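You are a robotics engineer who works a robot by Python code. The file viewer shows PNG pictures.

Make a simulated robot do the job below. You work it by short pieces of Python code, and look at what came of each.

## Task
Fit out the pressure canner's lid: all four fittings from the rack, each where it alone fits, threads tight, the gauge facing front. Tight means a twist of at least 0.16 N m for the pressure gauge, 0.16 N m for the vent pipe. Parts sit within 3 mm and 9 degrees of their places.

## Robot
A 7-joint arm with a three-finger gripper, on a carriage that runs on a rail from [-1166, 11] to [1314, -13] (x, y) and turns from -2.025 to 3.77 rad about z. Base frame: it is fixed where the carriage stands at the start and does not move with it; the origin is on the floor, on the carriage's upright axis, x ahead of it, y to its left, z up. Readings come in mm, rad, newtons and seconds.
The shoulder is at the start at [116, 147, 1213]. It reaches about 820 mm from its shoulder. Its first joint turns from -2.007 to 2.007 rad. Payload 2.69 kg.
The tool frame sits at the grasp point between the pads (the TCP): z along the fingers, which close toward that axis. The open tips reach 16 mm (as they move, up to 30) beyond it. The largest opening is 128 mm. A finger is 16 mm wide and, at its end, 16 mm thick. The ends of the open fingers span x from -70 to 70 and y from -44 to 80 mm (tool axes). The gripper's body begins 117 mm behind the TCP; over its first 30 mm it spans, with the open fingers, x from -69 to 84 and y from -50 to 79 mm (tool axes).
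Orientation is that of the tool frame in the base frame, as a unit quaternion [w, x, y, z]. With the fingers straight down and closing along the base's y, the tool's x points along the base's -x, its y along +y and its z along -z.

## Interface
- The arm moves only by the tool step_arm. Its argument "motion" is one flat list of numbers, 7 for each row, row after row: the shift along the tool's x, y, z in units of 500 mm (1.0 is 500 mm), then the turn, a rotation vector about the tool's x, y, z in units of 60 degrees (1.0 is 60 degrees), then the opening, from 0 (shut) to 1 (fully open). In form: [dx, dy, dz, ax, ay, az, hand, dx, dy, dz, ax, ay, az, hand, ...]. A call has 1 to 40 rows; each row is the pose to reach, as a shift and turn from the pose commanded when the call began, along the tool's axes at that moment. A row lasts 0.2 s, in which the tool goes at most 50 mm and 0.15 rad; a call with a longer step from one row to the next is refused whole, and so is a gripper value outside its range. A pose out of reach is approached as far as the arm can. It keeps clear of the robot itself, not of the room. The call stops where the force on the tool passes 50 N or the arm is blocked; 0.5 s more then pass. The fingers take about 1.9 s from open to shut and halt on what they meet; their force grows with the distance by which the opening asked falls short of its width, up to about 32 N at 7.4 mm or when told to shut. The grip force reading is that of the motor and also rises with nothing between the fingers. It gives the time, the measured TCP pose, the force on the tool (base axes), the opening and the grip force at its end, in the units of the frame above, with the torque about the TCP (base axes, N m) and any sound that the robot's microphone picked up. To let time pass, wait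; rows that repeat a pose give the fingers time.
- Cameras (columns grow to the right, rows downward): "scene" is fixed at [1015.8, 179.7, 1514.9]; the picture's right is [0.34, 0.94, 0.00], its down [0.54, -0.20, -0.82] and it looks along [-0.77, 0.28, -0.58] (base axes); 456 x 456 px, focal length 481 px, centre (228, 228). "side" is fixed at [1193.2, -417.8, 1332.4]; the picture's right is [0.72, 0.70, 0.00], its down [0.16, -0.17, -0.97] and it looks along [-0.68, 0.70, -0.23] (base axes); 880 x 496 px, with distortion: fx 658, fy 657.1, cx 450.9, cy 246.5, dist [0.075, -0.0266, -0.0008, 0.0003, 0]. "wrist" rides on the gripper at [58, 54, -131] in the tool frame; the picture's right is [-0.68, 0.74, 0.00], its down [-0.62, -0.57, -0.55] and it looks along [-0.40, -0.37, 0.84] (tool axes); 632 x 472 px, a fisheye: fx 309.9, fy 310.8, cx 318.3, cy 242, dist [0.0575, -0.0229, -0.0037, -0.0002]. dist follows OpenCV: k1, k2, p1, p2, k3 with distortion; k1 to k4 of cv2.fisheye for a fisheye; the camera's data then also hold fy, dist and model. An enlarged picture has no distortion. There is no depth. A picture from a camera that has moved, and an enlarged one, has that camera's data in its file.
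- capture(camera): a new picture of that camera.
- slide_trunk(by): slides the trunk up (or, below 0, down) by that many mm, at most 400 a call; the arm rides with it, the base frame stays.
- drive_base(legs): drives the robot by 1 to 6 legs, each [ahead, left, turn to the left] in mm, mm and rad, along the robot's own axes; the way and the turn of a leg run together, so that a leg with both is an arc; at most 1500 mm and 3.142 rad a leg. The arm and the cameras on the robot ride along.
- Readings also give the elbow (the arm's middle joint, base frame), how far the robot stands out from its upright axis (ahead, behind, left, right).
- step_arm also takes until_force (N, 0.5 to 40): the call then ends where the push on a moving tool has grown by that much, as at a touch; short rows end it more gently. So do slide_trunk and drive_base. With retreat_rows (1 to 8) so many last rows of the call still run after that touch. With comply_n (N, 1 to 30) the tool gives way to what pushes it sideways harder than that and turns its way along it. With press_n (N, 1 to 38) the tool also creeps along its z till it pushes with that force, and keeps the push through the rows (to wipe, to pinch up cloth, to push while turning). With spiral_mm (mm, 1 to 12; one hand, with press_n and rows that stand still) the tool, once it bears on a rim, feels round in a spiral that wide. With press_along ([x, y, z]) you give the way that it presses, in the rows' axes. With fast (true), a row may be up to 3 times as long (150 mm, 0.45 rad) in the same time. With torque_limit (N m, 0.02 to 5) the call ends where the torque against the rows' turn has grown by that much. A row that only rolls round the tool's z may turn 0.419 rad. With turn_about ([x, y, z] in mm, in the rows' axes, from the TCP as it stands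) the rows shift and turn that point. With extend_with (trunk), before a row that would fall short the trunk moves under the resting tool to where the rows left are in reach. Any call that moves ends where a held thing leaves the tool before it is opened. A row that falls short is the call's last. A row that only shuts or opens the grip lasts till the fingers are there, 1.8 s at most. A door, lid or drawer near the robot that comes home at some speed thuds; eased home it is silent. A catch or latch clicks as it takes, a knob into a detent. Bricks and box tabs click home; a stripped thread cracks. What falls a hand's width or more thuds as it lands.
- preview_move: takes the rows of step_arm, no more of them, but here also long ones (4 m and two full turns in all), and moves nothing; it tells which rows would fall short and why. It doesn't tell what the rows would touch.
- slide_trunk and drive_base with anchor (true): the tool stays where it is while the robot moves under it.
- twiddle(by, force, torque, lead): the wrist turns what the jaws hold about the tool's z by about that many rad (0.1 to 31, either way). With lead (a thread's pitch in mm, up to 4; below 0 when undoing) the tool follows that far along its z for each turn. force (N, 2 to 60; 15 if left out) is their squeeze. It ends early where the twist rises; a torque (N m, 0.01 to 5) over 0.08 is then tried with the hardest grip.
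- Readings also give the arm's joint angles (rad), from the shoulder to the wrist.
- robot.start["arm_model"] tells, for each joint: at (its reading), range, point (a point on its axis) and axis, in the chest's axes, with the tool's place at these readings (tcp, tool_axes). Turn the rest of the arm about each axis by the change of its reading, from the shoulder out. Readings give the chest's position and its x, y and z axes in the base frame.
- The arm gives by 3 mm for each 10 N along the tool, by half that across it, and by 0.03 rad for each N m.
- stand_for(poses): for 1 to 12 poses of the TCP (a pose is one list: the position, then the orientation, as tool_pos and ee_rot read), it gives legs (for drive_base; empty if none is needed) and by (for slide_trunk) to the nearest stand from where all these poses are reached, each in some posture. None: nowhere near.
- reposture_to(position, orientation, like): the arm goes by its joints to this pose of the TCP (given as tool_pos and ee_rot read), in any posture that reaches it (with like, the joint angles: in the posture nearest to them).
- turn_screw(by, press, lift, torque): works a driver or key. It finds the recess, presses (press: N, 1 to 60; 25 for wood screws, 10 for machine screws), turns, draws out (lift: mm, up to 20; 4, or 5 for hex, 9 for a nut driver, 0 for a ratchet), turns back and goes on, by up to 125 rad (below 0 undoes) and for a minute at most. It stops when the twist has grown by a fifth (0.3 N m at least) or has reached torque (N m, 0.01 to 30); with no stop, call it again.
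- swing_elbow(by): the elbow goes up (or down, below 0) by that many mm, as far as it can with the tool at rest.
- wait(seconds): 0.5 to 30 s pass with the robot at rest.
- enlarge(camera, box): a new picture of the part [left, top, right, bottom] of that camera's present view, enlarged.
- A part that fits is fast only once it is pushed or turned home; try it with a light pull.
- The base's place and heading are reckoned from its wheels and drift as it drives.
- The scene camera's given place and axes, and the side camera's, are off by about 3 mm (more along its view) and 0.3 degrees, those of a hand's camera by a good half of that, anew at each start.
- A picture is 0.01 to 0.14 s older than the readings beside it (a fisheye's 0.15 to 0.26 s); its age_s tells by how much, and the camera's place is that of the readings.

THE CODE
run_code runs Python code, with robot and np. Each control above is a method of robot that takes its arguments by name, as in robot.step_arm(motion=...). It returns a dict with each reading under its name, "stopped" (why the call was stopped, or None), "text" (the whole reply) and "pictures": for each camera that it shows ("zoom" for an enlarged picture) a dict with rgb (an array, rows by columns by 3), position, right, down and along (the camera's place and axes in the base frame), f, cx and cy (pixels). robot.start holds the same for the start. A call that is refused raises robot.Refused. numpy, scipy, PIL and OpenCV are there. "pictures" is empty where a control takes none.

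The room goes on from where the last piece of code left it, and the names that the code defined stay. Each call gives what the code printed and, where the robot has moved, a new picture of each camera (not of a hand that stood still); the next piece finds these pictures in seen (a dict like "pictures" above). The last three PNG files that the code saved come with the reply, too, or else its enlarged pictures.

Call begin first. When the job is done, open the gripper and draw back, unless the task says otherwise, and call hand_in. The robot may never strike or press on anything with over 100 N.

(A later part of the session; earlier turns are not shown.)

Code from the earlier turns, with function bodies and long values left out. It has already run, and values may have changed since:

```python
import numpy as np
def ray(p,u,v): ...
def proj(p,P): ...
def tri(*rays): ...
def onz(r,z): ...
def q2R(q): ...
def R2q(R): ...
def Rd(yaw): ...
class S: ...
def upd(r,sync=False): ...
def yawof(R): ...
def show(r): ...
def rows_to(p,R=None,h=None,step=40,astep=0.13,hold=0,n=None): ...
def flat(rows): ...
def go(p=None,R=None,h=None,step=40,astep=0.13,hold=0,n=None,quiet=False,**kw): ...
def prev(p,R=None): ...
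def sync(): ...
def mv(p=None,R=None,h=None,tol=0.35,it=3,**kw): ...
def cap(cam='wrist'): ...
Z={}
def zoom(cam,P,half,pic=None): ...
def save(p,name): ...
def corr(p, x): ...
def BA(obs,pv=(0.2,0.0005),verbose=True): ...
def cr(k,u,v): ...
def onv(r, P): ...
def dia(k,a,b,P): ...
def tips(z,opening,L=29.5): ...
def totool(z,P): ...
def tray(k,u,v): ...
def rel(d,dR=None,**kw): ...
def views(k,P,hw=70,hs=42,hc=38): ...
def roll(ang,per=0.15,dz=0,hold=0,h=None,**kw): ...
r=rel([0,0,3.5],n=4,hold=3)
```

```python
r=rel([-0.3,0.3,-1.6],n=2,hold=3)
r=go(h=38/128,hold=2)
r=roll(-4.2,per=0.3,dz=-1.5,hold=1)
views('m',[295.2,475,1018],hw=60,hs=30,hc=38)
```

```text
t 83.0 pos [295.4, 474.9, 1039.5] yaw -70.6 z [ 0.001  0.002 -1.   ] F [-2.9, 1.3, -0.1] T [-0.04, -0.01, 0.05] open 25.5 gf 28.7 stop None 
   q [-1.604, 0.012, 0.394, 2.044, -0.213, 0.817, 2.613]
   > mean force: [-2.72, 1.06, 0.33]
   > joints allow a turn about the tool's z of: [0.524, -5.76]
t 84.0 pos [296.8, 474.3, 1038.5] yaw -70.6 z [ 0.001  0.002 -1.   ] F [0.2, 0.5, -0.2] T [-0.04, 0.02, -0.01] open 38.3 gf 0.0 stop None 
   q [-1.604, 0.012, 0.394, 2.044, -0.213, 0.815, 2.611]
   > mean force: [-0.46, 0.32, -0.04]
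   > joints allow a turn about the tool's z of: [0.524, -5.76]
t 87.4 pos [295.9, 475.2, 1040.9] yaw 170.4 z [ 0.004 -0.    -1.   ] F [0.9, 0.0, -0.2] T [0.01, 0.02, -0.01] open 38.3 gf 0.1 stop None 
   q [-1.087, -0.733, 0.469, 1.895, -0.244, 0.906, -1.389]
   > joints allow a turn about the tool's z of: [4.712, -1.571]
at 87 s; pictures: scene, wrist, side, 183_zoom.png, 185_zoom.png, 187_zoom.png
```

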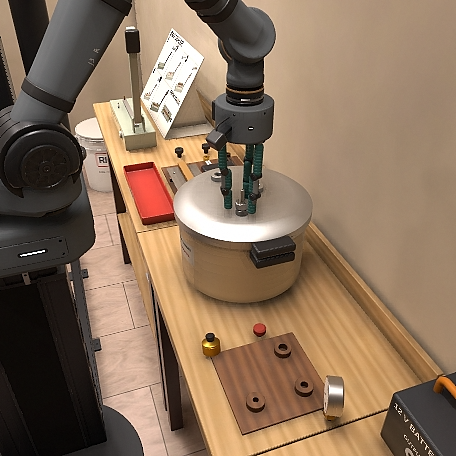

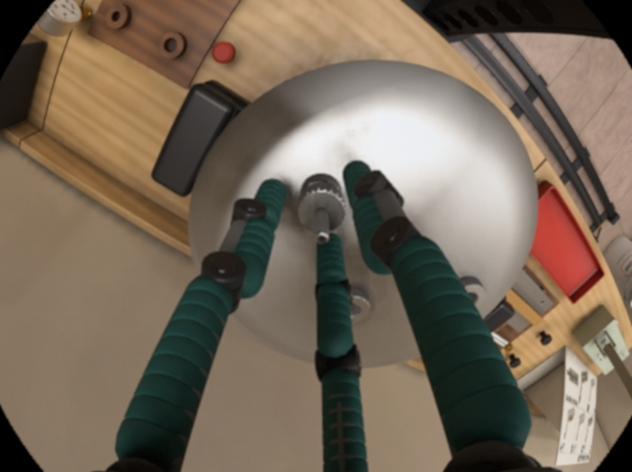

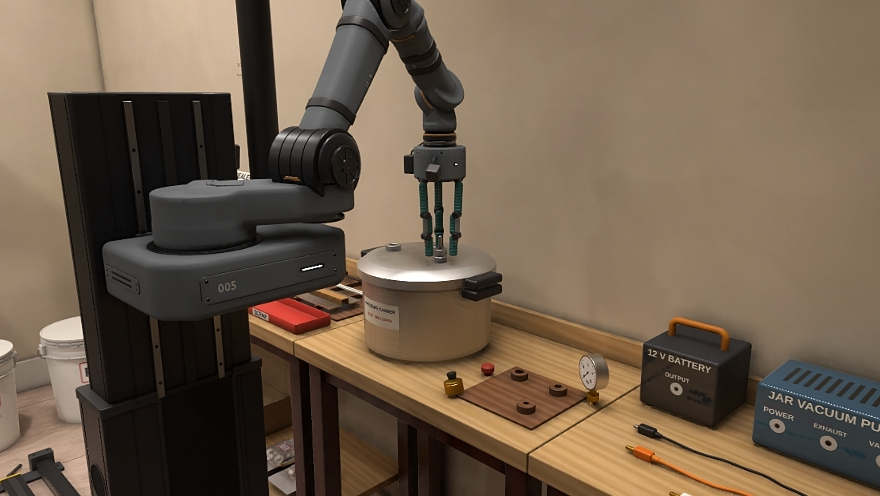

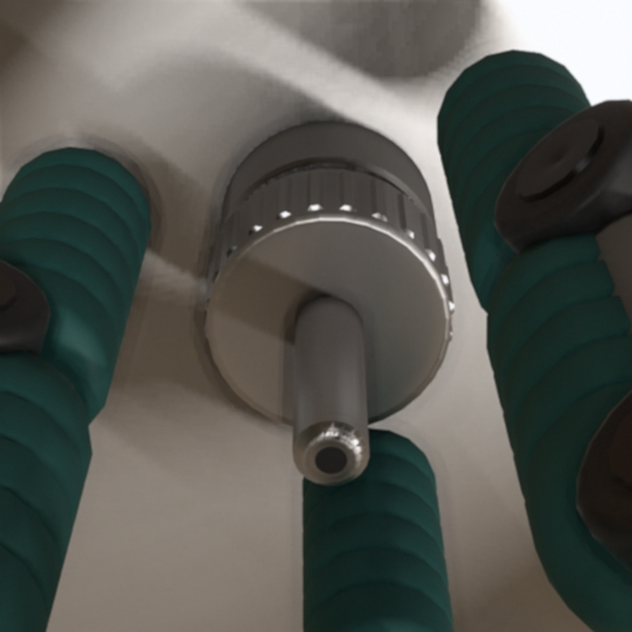

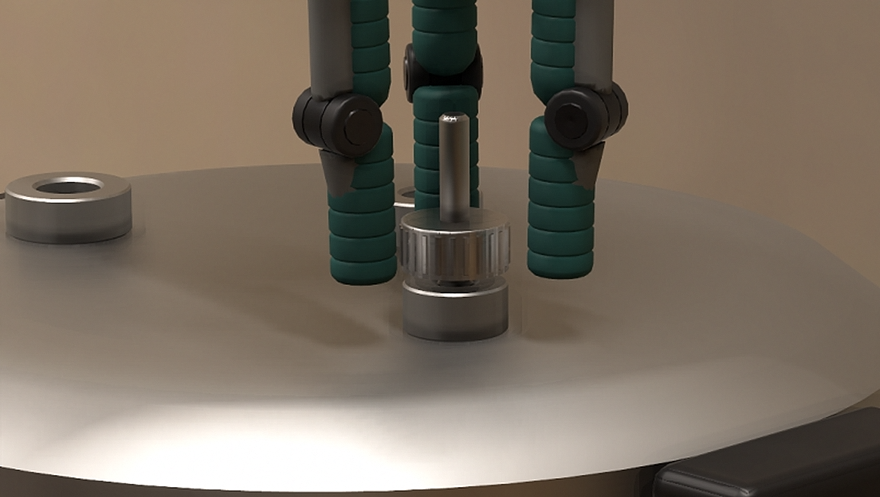

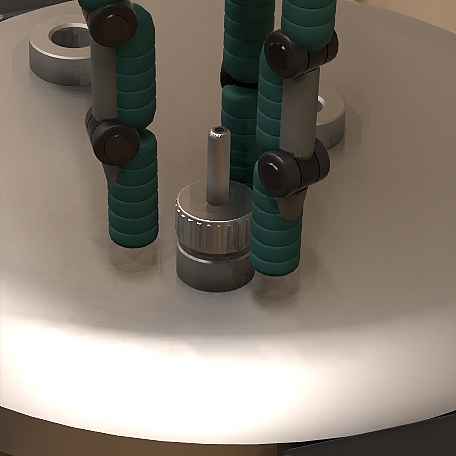

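```python
r=rel([-0.7,-0.7,1.5],n=1,hold=1)
r=go(h=0,hold=3)
for i in range(3):
    r=roll(1.4,per=0.12,press_n=3,torque_limit=0.12)
    if r['stopped']: break
r=robot.wait(seconds=0.6); upd(r); show(r)
views('m',[295.2,475,1018],hw=60,hs=30,hc=38)
```

```text
t 87.9 pos [296.8, 473.5, 1043.4] yaw 170.0 z [ 0.004 -0.002 -1.   ] F [0.6, -0.2, 0.5] T [0.01, 0.02, -0.01] open 38.3 gf 0.0 stop None 
   q [-1.087, -0.733, 0.463, 1.897, -0.246, 0.913, -1.384]
   > joints allow a turn about the tool's z of: [4.712, -1.571]
t 89.5 pos [295.7, 473.7, 1043.8] yaw 170.1 z [ 0.004 -0.    -1.   ] F [-1.5, 3.5, 0.5] T [0.04, 0.0, 0.02] open 25.8 gf 32.1 stop None 
   q [-1.089, -0.733, 0.463, 1.897, -0.246, 0.909, -1.384]
   > mean force: [-0.42, 1.73, 0.0]
   > joints allow a turn about the tool's z of: [4.712, -1.571]
t 92.3 pos [295.5, 473.9, 1043.5] yaw 89.8 z [ 0.003 -0.003 -1.   ] F [-1.0, 3.4, 5.4] T [-0.07, -0.04, 0.04] open 25.8 gf 31.6 stop None 
   q [-1.19, -0.595, 0.44, 1.941, -0.239, 0.888, -0.014]
   > joints allow a turn about the tool's z of: [3.142, -2.967]
t 95.1 pos [295.0, 476.0, 1042.2] yaw 9.6 z [-0.004 -0.    -1.   ] F [-1.7, 3.8, 4.8] T [-0.08, 0.02, 0.05] open 25.8 gf 31.9 stop None 
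   q [-1.318, -0.408, 0.412, 1.993, -0.22, 0.855, 1.328]
   > joints allow a turn about the tool's z of: [1.745, -4.363]
t 97.9 pos [295.1, 476.1, 1041.9] yaw -70.4 z [ 0.001  0.002 -1.   ] F [-0.6, 3.1, 2.6] T [0.09, 0.22, 0.04] open 25.8 gf 32.2 stop None 
   q [-1.489, -0.161, 0.389, 2.035, -0.216, 0.831, 2.658]
   > joints allow a turn about the tool's z of: [0.349, -5.76]
t 98.5 pos [295.1, 476.1, 1041.9] yaw -70.5 z [ 0.001  0.002 -1.   ] F [-1.0, 3.5, 1.8] T [0.11, 0.11, 0.03] open 25.8 gf 32.3 stop None 
   q [-1.489, -0.161, 0.389, 2.035, -0.216, 0.831, 2.66]
   > mean force: [-1.22, 3.33, 2.29]
at 98 s; pictures: scene, wrist, side, 196_zoom.png, 198_zoom.png, 200_zoom.png
```

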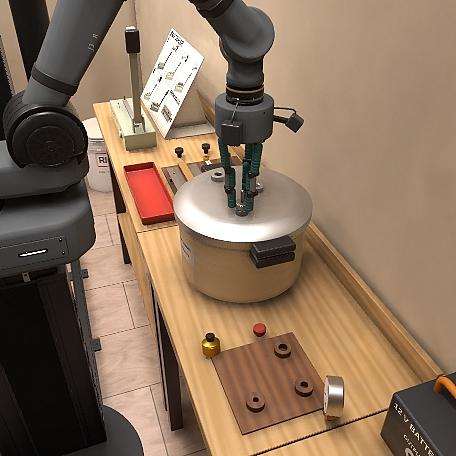

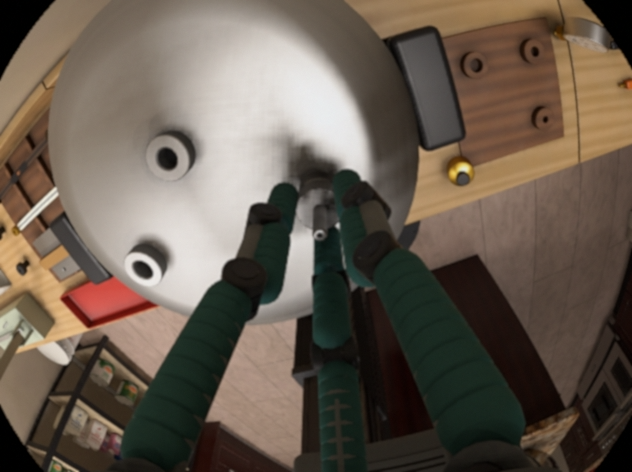

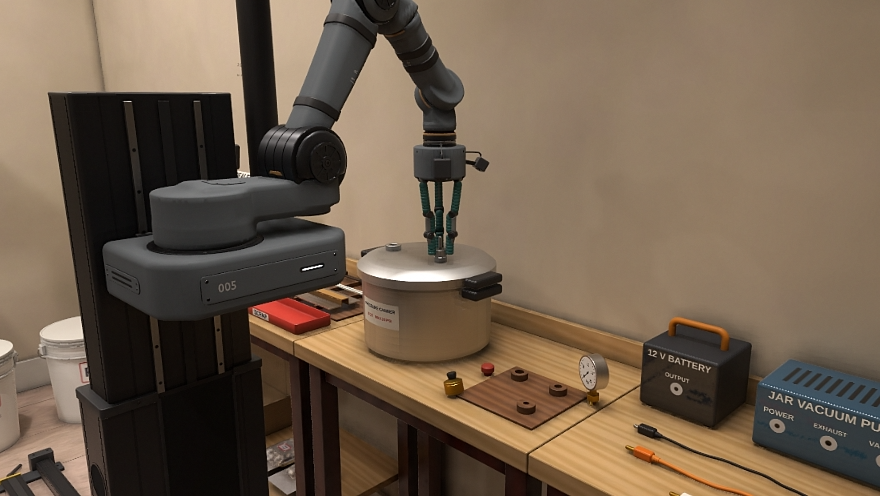

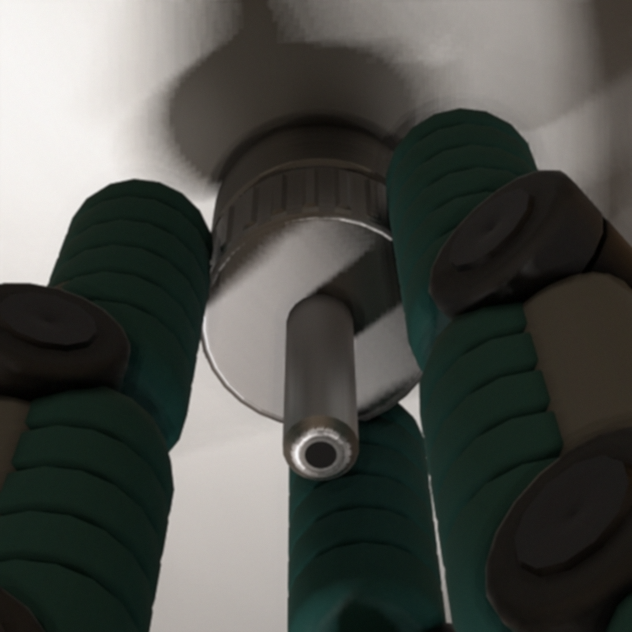

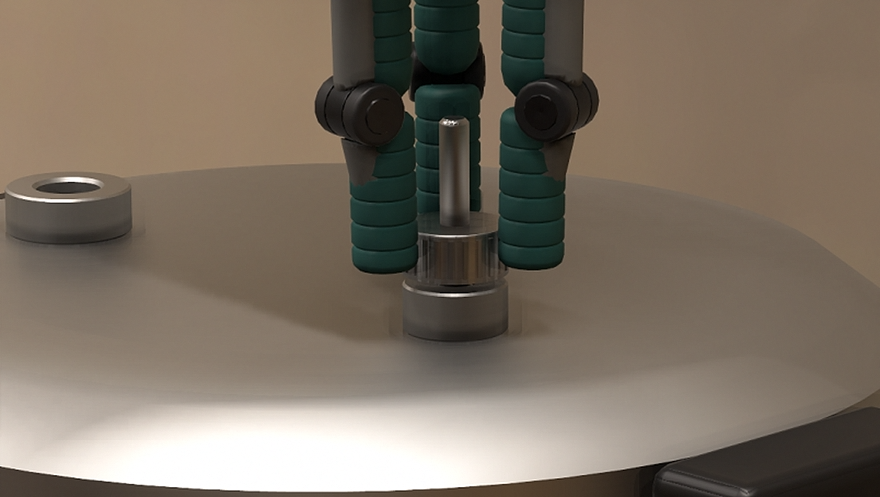

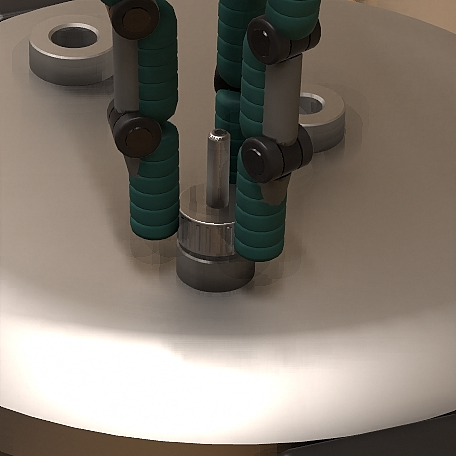

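```python
r=rel([-0.2,0.6,0.5],n=1,hold=1,quiet=True)
r=go(h=38/128,hold=2,quiet=True)
r=roll(-4.2,per=0.3,hold=1)
r=go(h=0,hold=3)
for i in range(3):
    r=roll(1.4,per=0.08,press_n=3,torque_limit=0.12)
    if r['stopped']: break
r=robot.wait(seconds=0.6); upd(r); show(r)
views('m',[295.2,475,1018],hw=60,hs=30,hc=38)
```

```text
t 103.6 pos [295.8, 475.2, 1042.1] yaw 170.4 z [ 0.002 -0.    -1.   ] F [0.1, -0.1, 0.7] T [0.01, 0.01, -0.01] open 38.7 gf 0.0 stop None 
   q [-1.031, -0.805, 0.483, 1.866, -0.246, 0.927, -1.381]
   > joints allow a turn about the tool's z of: [4.538, -1.571]
t 105.2 pos [295.3, 475.8, 1042.0] yaw 170.1 z [ 0.002 -0.002 -1.   ] F [-1.3, 0.9, 0.2] T [0.04, 0.02, 0.04] open 24.2 gf 31.7 stop None 
   q [-1.031, -0.805, 0.483, 1.866, -0.244, 0.925, -1.379]
   > mean force: [-0.76, 1.1, -0.11]
   > joints allow a turn about the tool's z of: [4.538, -1.571]
t 109.2 pos [295.1, 475.4, 1040.9] yaw 89.6 z [ 0.003  0.003 -1.   ] F [-2.6, 1.9, 2.8] T [-0.04, -0.04, -0.01] open 24.2 gf 32.2 stop None 
   q [-1.119, -0.689, 0.459, 1.913, -0.237, 0.894, 0.007]
   > joints allow a turn about the tool's z of: [3.142, -2.967]
t 113.2 pos [295.6, 475.4, 1040.6] yaw 9.5 z [-0.004  0.002 -1.   ] F [-0.7, 2.8, 3.0] T [0.12, -0.03, 0.03] open 24.2 gf 31.7 stop None 
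   q [-1.234, -0.527, 0.431, 1.967, -0.223, 0.864, 1.365]
   > joints allow a turn about the tool's z of: [1.745, -4.363]
t 117.1 pos [295.6, 475.1, 1041.6] yaw -70.5 z [ 0.001  0.002 -1.   ] F [-2.9, 1.1, 3.8] T [0.02, 0.02, 0.02] open 24.2 gf 32.0 stop None 
   q [-1.389, -0.305, 0.405, 2.018, -0.218, 0.834, 2.707]
   > joints allow a turn about the tool's z of: [0.349, -5.76]
t 117.7 pos [295.6, 475.1, 1041.6] yaw -70.5 z [ 0.001  0.002 -1.   ] F [-2.9, 1.8, 3.5] T [0.02, 0.01, 0.06] open 24.2 gf 31.9 stop None 
   q [-1.391, -0.305, 0.405, 2.018, -0.218, 0.834, 2.709]
   > mean force: [-2.14, 1.77, 3.61]
at 118 s; pictures: scene, wrist, side, 211_zoom.png, 213_zoom.png, 215_zoom.png
```

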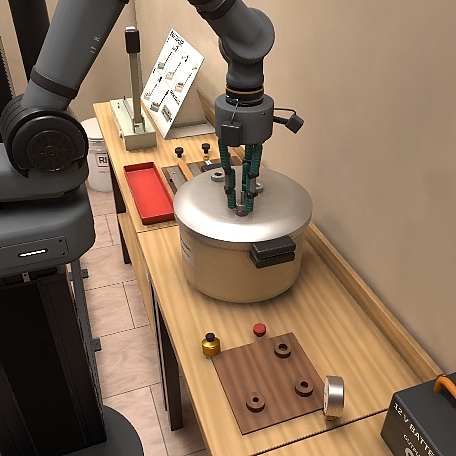

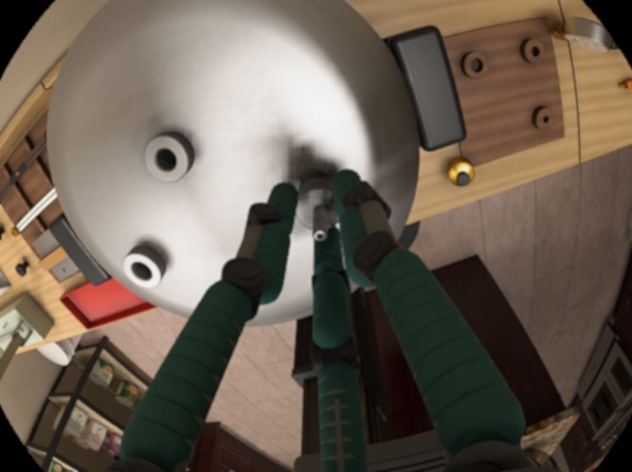

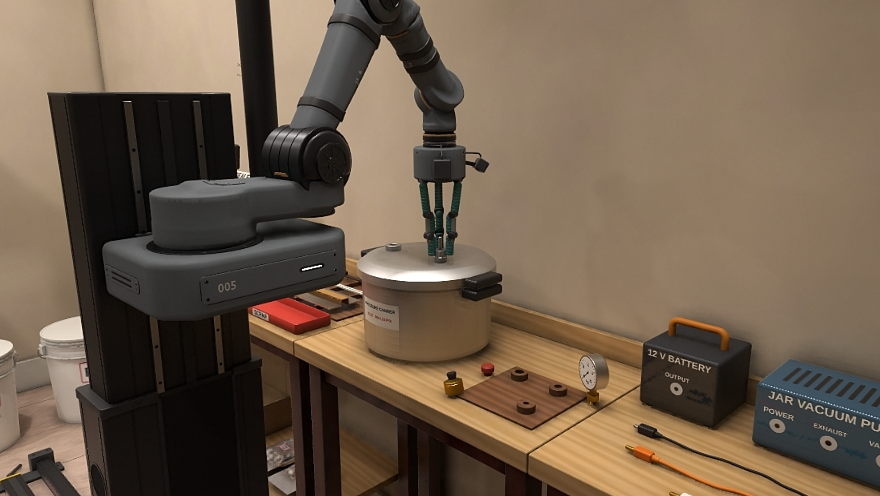

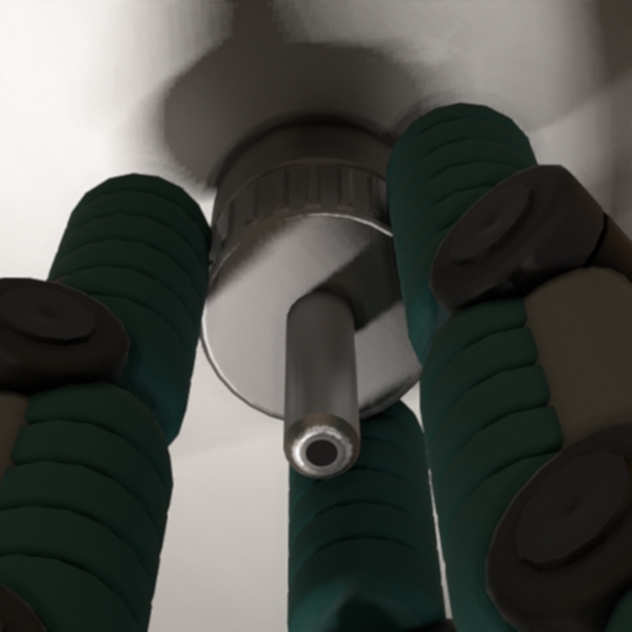

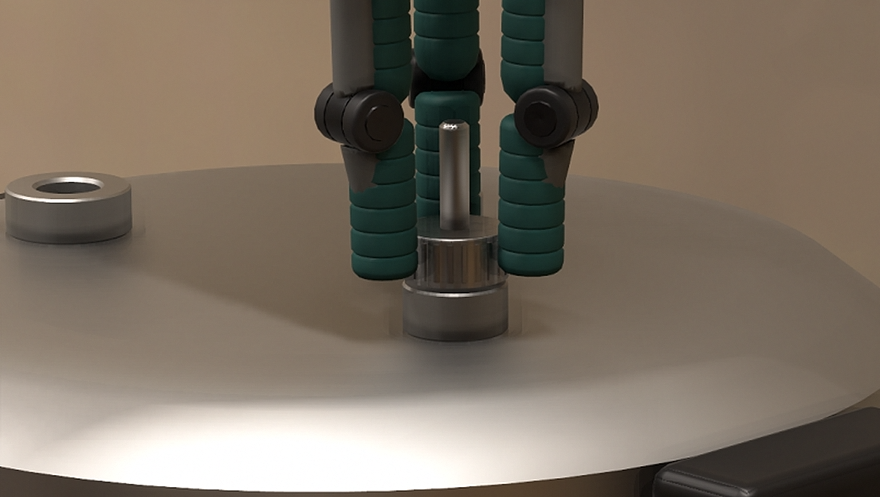

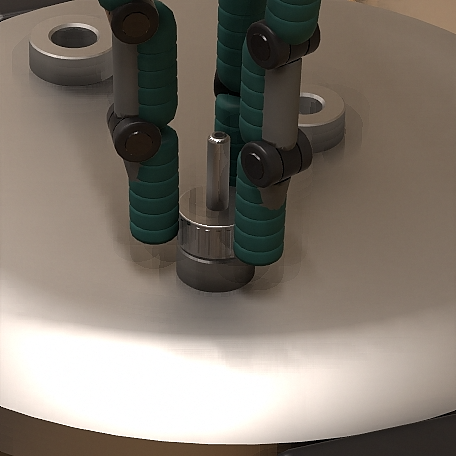

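```python
r=rel([-0.3,0.3,1.0],n=1,hold=1,quiet=True)
r=go(h=38/128,hold=2,quiet=True)
r=roll(-4.2,per=0.3,hold=1)
r=go(h=0,hold=3)
for i in range(4):
    r=roll(1.05,per=0.05,press_n=2,torque_limit=0.12)
    if r['stopped']: break
def tq(n=4):
    T=[]
    for i in range(n):
        r=robot.wait(seconds=0.5); T.append(r['wrist_torque'])
    upd(r); T=np.array(T); print('torque mean',T.mean(0).round(3),'z',T[:,2],'yaw %.1f'%yawof(q2R(r['ee_rot'])),'F',r['ft_force']); return T[:,2].mean()
tq()
views('m',[295.2,475,1018],hw=60,hs=30,hc=38)
```

```text
t 122.7 pos [296.6, 475.8, 1041.8] yaw 170.4 z [ 0.004  0.002 -1.   ] F [0.2, 0.2, 0.1] T [0.0, -0.03, -0.01] open 38.3 gf 0.1 stop None 
   q [-0.99, -0.862, 0.499, 1.841, -0.251, 0.935, -1.368]
   > joints allow a turn about the tool's z of: [4.538, -1.571]
t 124.2 pos [296.2, 476.0, 1041.6] yaw 169.9 z [ 0.002 -0.    -1.   ] F [-1.0, 0.5, 0.4] T [-0.01, 0.0, 0.0] open 25.2 gf 31.3 stop None 
   q [-0.99, -0.86, 0.499, 1.841, -0.251, 0.934, -1.36]
   > mean force: [-0.51, 0.44, 0.16]
   > joints allow a turn about the tool's z of: [4.538, -1.571]
t 128.8 pos [296.2, 476.0, 1041.4] yaw 109.8 z [ 0.003  0.    -1.   ] F [-0.4, 0.7, 2.6] T [-0.03, -0.01, 0.01] open 25.2 gf 32.1 stop None 
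   q [-1.045, -0.791, 0.483, 1.871, -0.248, 0.918, -0.321]
   > joints allow a turn about the tool's z of: [3.491, -2.618]
t 133.4 pos [295.0, 475.8, 1040.5] yaw 49.8 z [ 0.002 -0.004 -1.   ] F [1.3, 0.2, 3.1] T [0.01, 0.01, 0.03] open 25.2 gf 31.2 stop None 
   q [-1.112, -0.698, 0.466, 1.904, -0.239, 0.902, 0.705]
   > joints allow a turn about the tool's z of: [2.443, -3.665]
t 138.1 pos [295.1, 475.9, 1040.2] yaw -10.4 z [-0.002 -0.002 -1.   ] F [1.0, 0.4, 3.2] T [-0.05, -0.04, 0.05] open 25.2 gf 31.7 stop None 
   q [-1.196, -0.581, 0.445, 1.944, -0.229, 0.878, 1.726]
   > joints allow a turn about the tool's z of: [1.396, -4.712]
t 142.7 pos [295.1, 475.9, 1040.0] yaw -70.8 z [ 0.    -0.003 -1.   ] F [0.6, 0.6, 2.9] T [-0.02, 0.0, 0.01] open 25.2 gf 31.7 stop None 
   q [-1.306, -0.429, 0.424, 1.984, -0.225, 0.857, 2.742]
   > joints allow a turn about the tool's z of: [0.349, -5.76]
torque mean [0.003 0.012 0.045] z [0.05 0.06 0.04 0.03] yaw -70.8 F [0.5, 0.4, 2.7]
at 145 s; pictures: scene, wrist, side, 230_zoom.png, 232_zoom.png, 234_zoom.png
```

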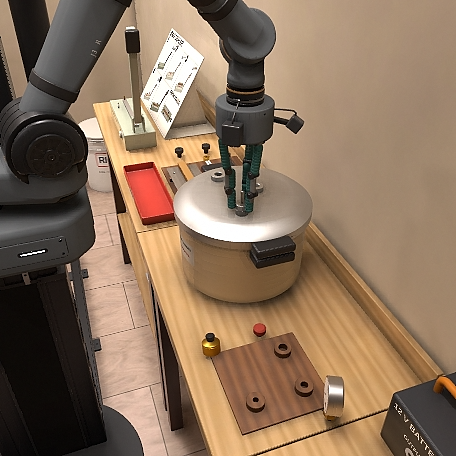

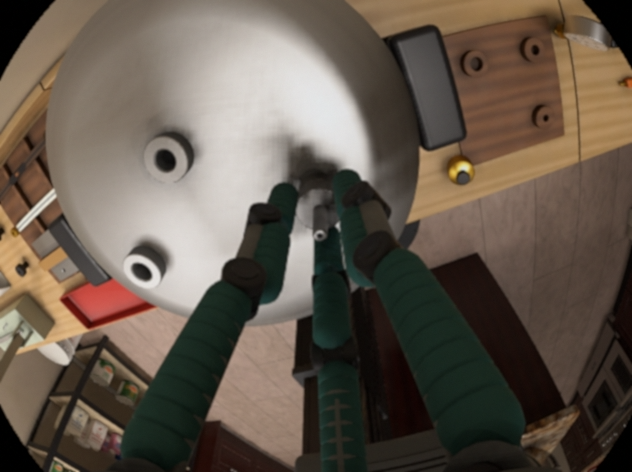

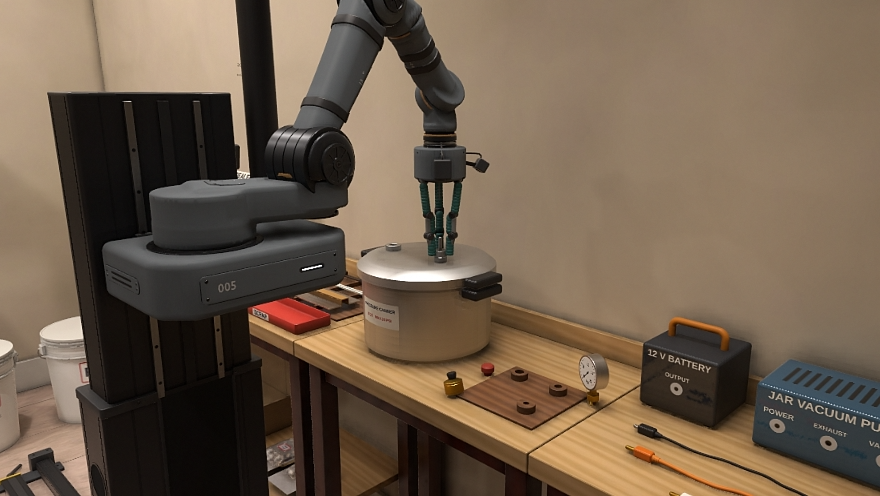

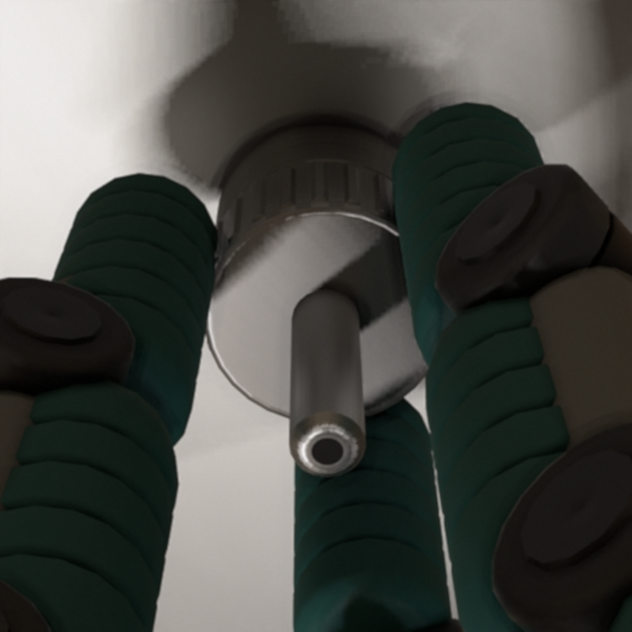

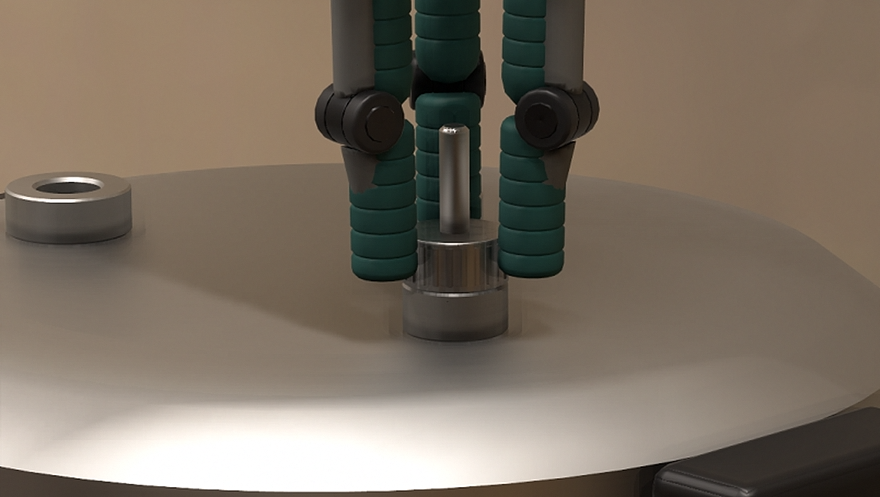

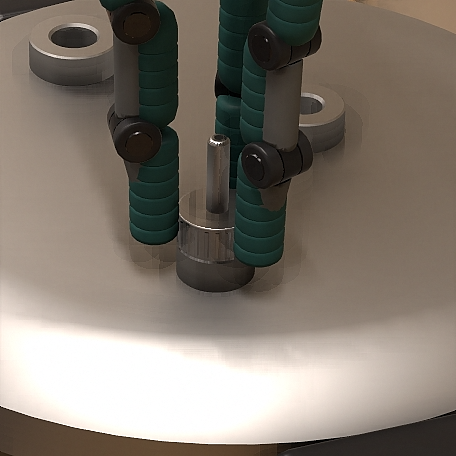

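```python
r=rel([0,0,1.0],n=1,hold=1,quiet=True)
r=go(h=38/128,hold=2,quiet=True)
r=roll(-4.2,per=0.3,hold=1)
r=go(h=0,hold=3)
for i in range(8):
    r=roll(0.5,per=0.04,press_n=2,torque_limit=0.12)
    if r['stopped'] or r['wrist_torque'][2]>0.13: break
tq()
Z['n0']=zoom('side',[295.2,475,1018],30); Z['n0']['cam']='side'
```

```text
t 149.8 pos [296.3, 475.2, 1040.8] yaw 170.1 z [-0.001 -0.006 -1.   ] F [0.0, 0.0, 0.8] T [-0.02, -0.01, 0.03] open 38.4 gf 0.1 stop None 
   q [-0.955, -0.901, 0.517, 1.81, -0.251, 0.956, -1.372]
   > joints allow a turn about the tool's z of: [4.538, -1.571]
t 151.4 pos [295.3, 474.9, 1039.9] yaw 170.1 z [ 0.002  0.002 -1.   ] F [-1.6, -0.8, -0.2] T [-0.04, 0.01, -0.03] open 25.7 gf 31.8 stop None 
   q [-0.955, -0.904, 0.515, 1.815, -0.251, 0.948, -1.361]
   > mean force: [-0.76, -0.79, 0.11]
   > joints allow a turn about the tool's z of: [4.538, -1.571]
t 154.4 pos [295.2, 474.8, 1039.8] yaw 141.2 z [ 0.002 -0.001 -1.   ] F [0.1, 0.1, 2.9] T [-0.03, -0.01, 0.0] open 25.7 gf 31.4 stop None 
   q [-0.976, -0.876, 0.508, 1.829, -0.25, 0.941, -0.862]
   > joints allow a turn about the tool's z of: [4.014, -2.094]
t 157.3 pos [295.2, 474.8, 1039.7] yaw 112.8 z [ 0.002 -0.001 -1.   ] F [-1.0, 0.1, 3.2] T [0.01, -0.03, 0.02] open 25.7 gf 31.9 stop None 
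   q [-0.998, -0.846, 0.501, 1.843, -0.246, 0.934, -0.372]
   > joints allow a turn about the tool's z of: [3.491, -2.618]
t 160.3 pos [295.1, 474.9, 1039.6] yaw 84.2 z [-0.003 -0.003 -1.   ] F [0.0, 0.9, -0.2] T [-0.01, 0.01, -0.02] open 25.7 gf 31.9 stop None 
   q [-1.025, -0.813, 0.492, 1.859, -0.243, 0.925, 0.12]
   > joints allow a turn about the tool's z of: [2.967, -3.142]
t 162.4 pos [295.2, 474.9, 1039.5] yaw 71.8 z [-0.    -0.003 -1.   ] F [-0.2, 0.6, 0.2] T [-0.02, 0.0, -0.06] open 25.7 gf 31.1 stop stopped in row 7: the torque grew by the amount asked; the commanded pose is now the measured one 
   q [-1.035, -0.798, 0.489, 1.868, -0.239, 0.918, 0.337]
   > joints allow a turn about the tool's z of: [2.793, -3.316]
   > stopped in row 7: the torque grew by the amount asked; the commanded pose is now the measured one
torque mean [-0.015  0.005 -0.122] z [-0.12 -0.12 -0.13 -0.12] yaw 71.8 F [-0.8, -0.2, 0.4]
at 164 s; pictures: scene, wrist, side, 249_zoom.png
```

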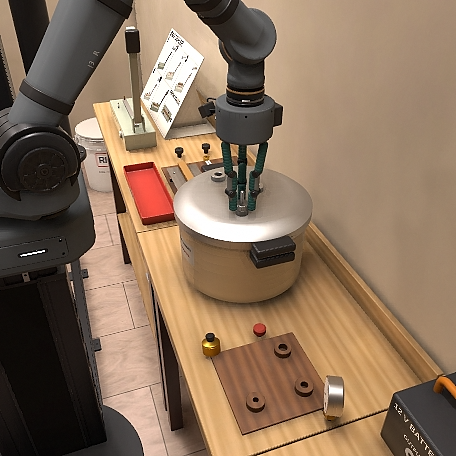

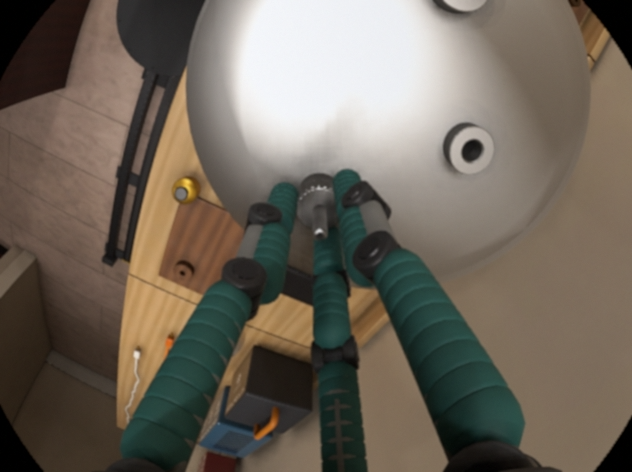

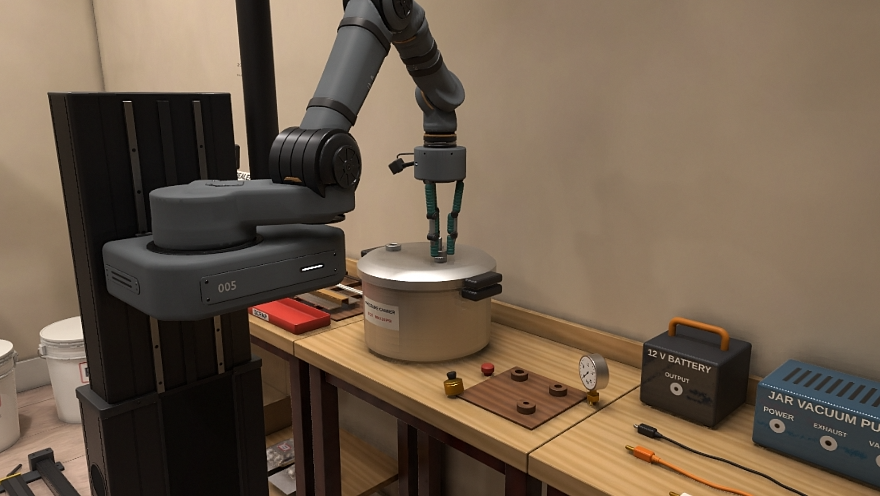

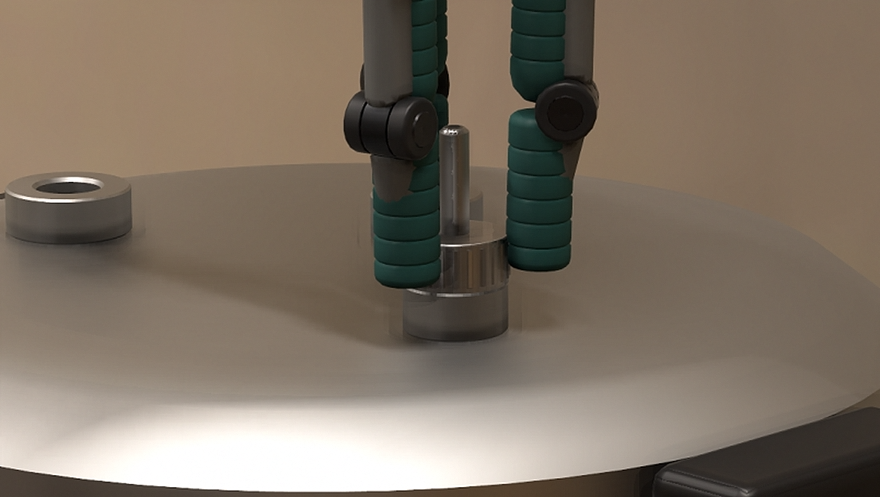

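```python
def tstep(a,nw=2):
    r=robot.step_arm(motion=[0,0,0,0,0,a/(np.pi/3),S.h]*3)
    T=[r['wrist_torque'][2]]; ex=[l for l in r['text'].split('\n') if 'sound' in l or 'heard' in l or 'crack' in l or 'click' in l]
    for i in range(nw):
        r=robot.wait(seconds=0.5); T.append(r['wrist_torque'][2])
    upd(r,True)
    print('yaw %.1f'%yawof(q2R(r['ee_rot'])),'q7',r['joint angles'][6],'Tz',T,'mean %.3f'%np.mean(T),'F',r['ft_force'],ex)
    return np.mean(T)
for i in range(14):
    t=tstep(0.006)
    if t>0.21: break
```

```text
yaw 71.6 q7 0.337 Tz [-0.03, -0.02, -0.03] mean -0.027 F [-0.2, 0.3, -0.1] []
yaw 71.3 q7 0.34 Tz [0.13, 0.18, 0.15] mean 0.153 F [-0.1, 0.2, -0.5] []
yaw 71.3 q7 0.34 Tz [0.18, 0.13, 0.14] mean 0.150 F [0.1, 0.0, -0.3] []
yaw 70.8 q7 0.347 Tz [0.15, 0.16, 0.09] mean 0.133 F [-2.5, 1.0, 0.1] []
yaw 70.6 q7 0.353 Tz [0.14, 0.18, 0.17] mean 0.163 F [-2.3, 1.4, -0.1] []
yaw 70.2 q7 0.361 Tz [0.16, 0.16, 0.12] mean 0.147 F [-0.5, -0.5, 0.4] []
yaw 70.0 q7 0.365 Tz [0.17, 0.18, 0.13] mean 0.160 F [-2.2, 1.9, 0.3] []
yaw 69.5 q7 0.374 Tz [0.17, 0.16, 0.17] mean 0.167 F [-0.4, 0.1, 0.6] []
yaw 69.4 q7 0.377 Tz [0.17, 0.13, 0.18] mean 0.160 F [0.7, 0.2, 0.9] []
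yaw 69.0 q7 0.384 Tz [0.19, 0.16, 0.15] mean 0.167 F [0.9, 0.3, 0.5] []
yaw 68.7 q7 0.389 Tz [0.19, 0.2, 0.15] mean 0.180 F [0.5, 2.2, 0.3] []
yaw 68.2 q7 0.396 Tz [0.19, 0.18, 0.15] mean 0.173 F [0.5, 0.0, 0.1] []
yaw 67.7 q7 0.4 Tz [0.18, 0.18, 0.17] mean 0.177 F [-0.7, -1.3, -3.9] []
yaw 67.6 q7 0.405 Tz [0.17, 0.18, 0.16] mean 0.170 F [-0.4, -0.6, 0.4] []
at 189 s; pictures: scene, wrist, side
```

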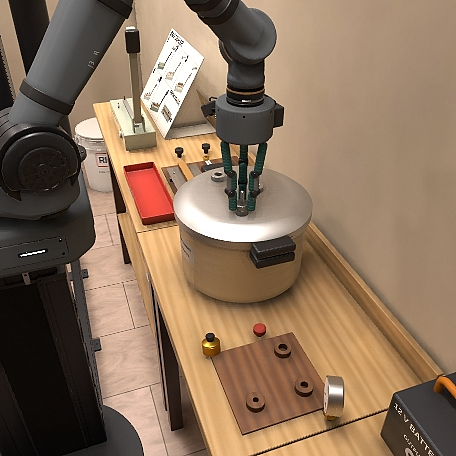

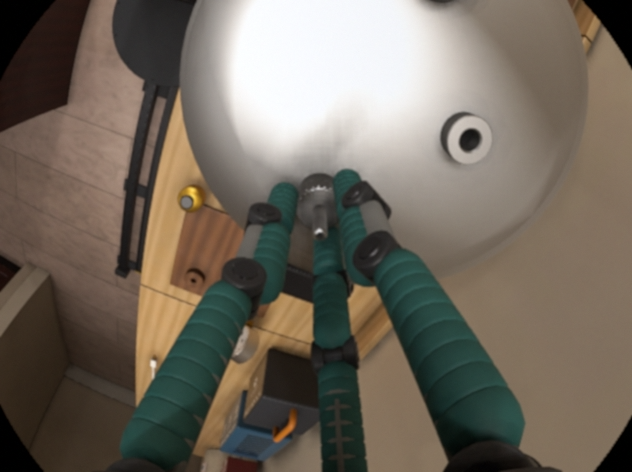

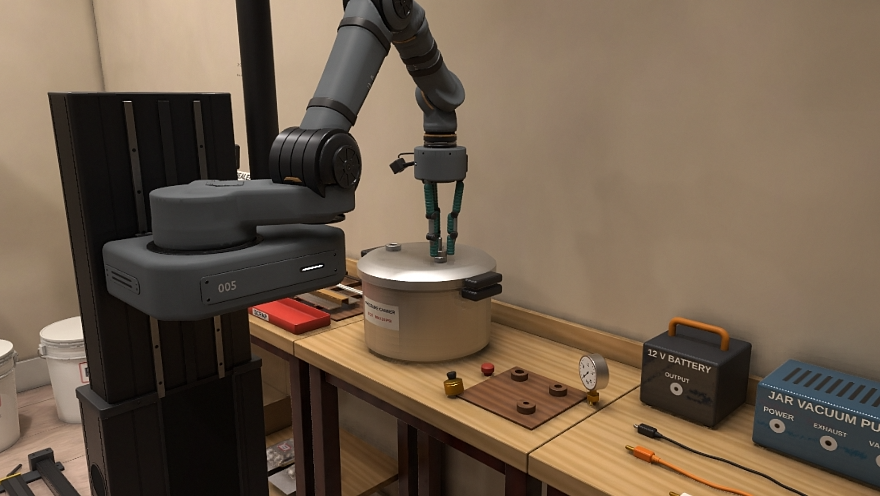

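```python
for i in range(10):
    t=tstep(0.025,3)
    if t>0.225: break
tq(6)
```

```text
yaw 66.1 q7 0.433 Tz [0.17, 0.22, 0.22, 0.21] mean 0.205 F [-0.3, -1.0, 0.2] []
yaw 64.7 q7 0.454 Tz [0.22, 0.23, 0.21, 0.23] mean 0.223 F [0.0, -0.3, -1.3] []
yaw 63.2 q7 0.482 Tz [0.22, 0.19, 0.18, 0.21] mean 0.200 F [0.0, -0.5, 0.3] []
yaw 61.8 q7 0.506 Tz [0.23, 0.19, 0.19, 0.2] mean 0.203 F [-0.5, -0.4, -0.2] []
yaw 60.7 q7 0.525 Tz [0.25, 0.27, 0.28, 0.3] mean 0.275 F [0.4, -0.3, 0.6] []
torque mean [-0.018 -0.008  0.25 ] z [0.28 0.26 0.24 0.24 0.22 0.26] yaw 60.7 F [0.1, -0.2, -0.2]
at 203 s; pictures: scene, wrist, side
```

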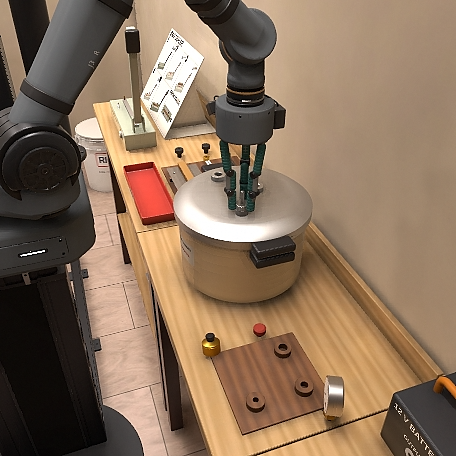

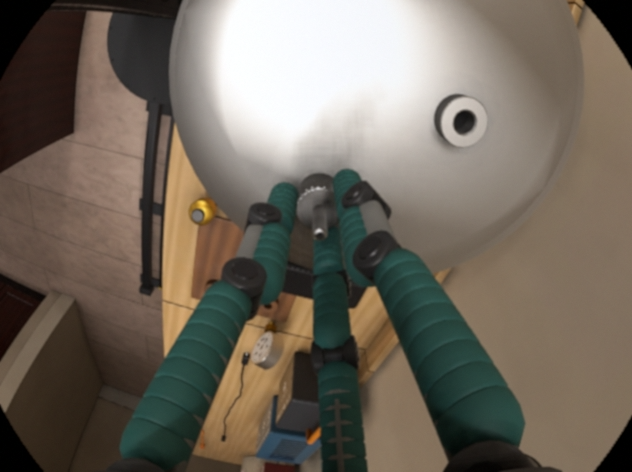

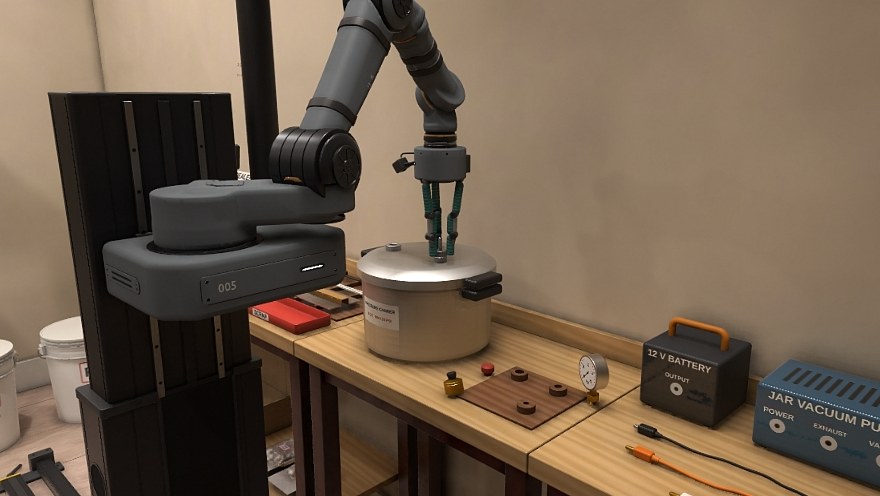

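```python
r=go(h=50/128,hold=3)
r=rel([0,0,90],step=20)
Z['n0']=zoom('side',[295.2,475,1018],30); Z['n0']['cam']='side'
r=go([480,460,1130],Rd(100),h=100/128,step=30)
r=go([636,499,1060],Rd(170),step=30)
sync()
r=go([636,499,975],Rd(170),step=20,hold=1)
Z['o1']=zoom('wrist',[638,500,865],70)
Z['o3']=zoom('scene',[638,500,850],38); Z['o3']['cam']='scene'
```

```text
t 205.1 pos [296.9, 475.2, 1040.9] yaw 60.0 z [-0.003 -0.002 -1.   ] F [-0.9, 0.0, 0.1] T [-0.02, 0.02, -0.02] open 50.6 gf 0.1 stop None 
   q [-1.047, -0.78, 0.485, 1.873, -0.236, 0.915, 0.532]
   > mean force: [0.24, -0.16, -0.23]
   > joints allow a turn about the tool's z of: [2.618, -3.491]
t 206.6 pos [294.1, 474.9, 1131.9] yaw 60.0 z [-0.003 -0.002 -1.   ] F [1.2, -0.1, 0.0] T [0.0, -0.02, 0.01] open 50.6 gf 0.1 stop None 
   q [-1.091, -0.726, 0.325, 1.71, -0.36, 1.304, 0.4]
   > joints allow a turn about the tool's z of: [2.793, -3.316]
t 208.5 pos [480.8, 458.4, 1129.0] yaw 99.2 z [-0.002  0.001 -1.   ] F [0.0, 0.3, 0.7] T [0.06, -0.03, 0.0] open 100.1 gf 0.2 stop None 
   q [-0.744, -0.667, 0.356, 1.66, -0.372, 1.326, -0.698]
   > joints allow a turn about the tool's z of: [3.84, -2.269]
t 211.1 pos [636.2, 494.7, 1060.2] yaw 169.6 z [-0.006  0.001 -1.   ] F [-0.8, -0.6, -0.1] T [-0.03, 0.02, 0.01] open 100.1 gf 0.0 stop None 
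   q [-0.607, -0.504, 0.78, 1.21, -0.377, 1.358, -2.232]
   > joints allow a turn about the tool's z of: [5.411, -0.698]
t 212.8 pos [637.9, 500.3, 976.4] yaw 169.7 z [ 0.004 -0.002 -1.   ] F [-0.4, 0.1, 0.2] T [0.05, 0.0, 0.02] open 100.1 gf 0.1 stop None 
   q [-0.579, -0.553, 0.937, 1.265, -0.302, 1.1, -2.126]
   > joints allow a turn about the tool's z of: [5.236, -0.873]
at 213 s; pictures: scene, wrist, side, 324_zoom.png, 329_zoom.png, 331_zoom.png
```

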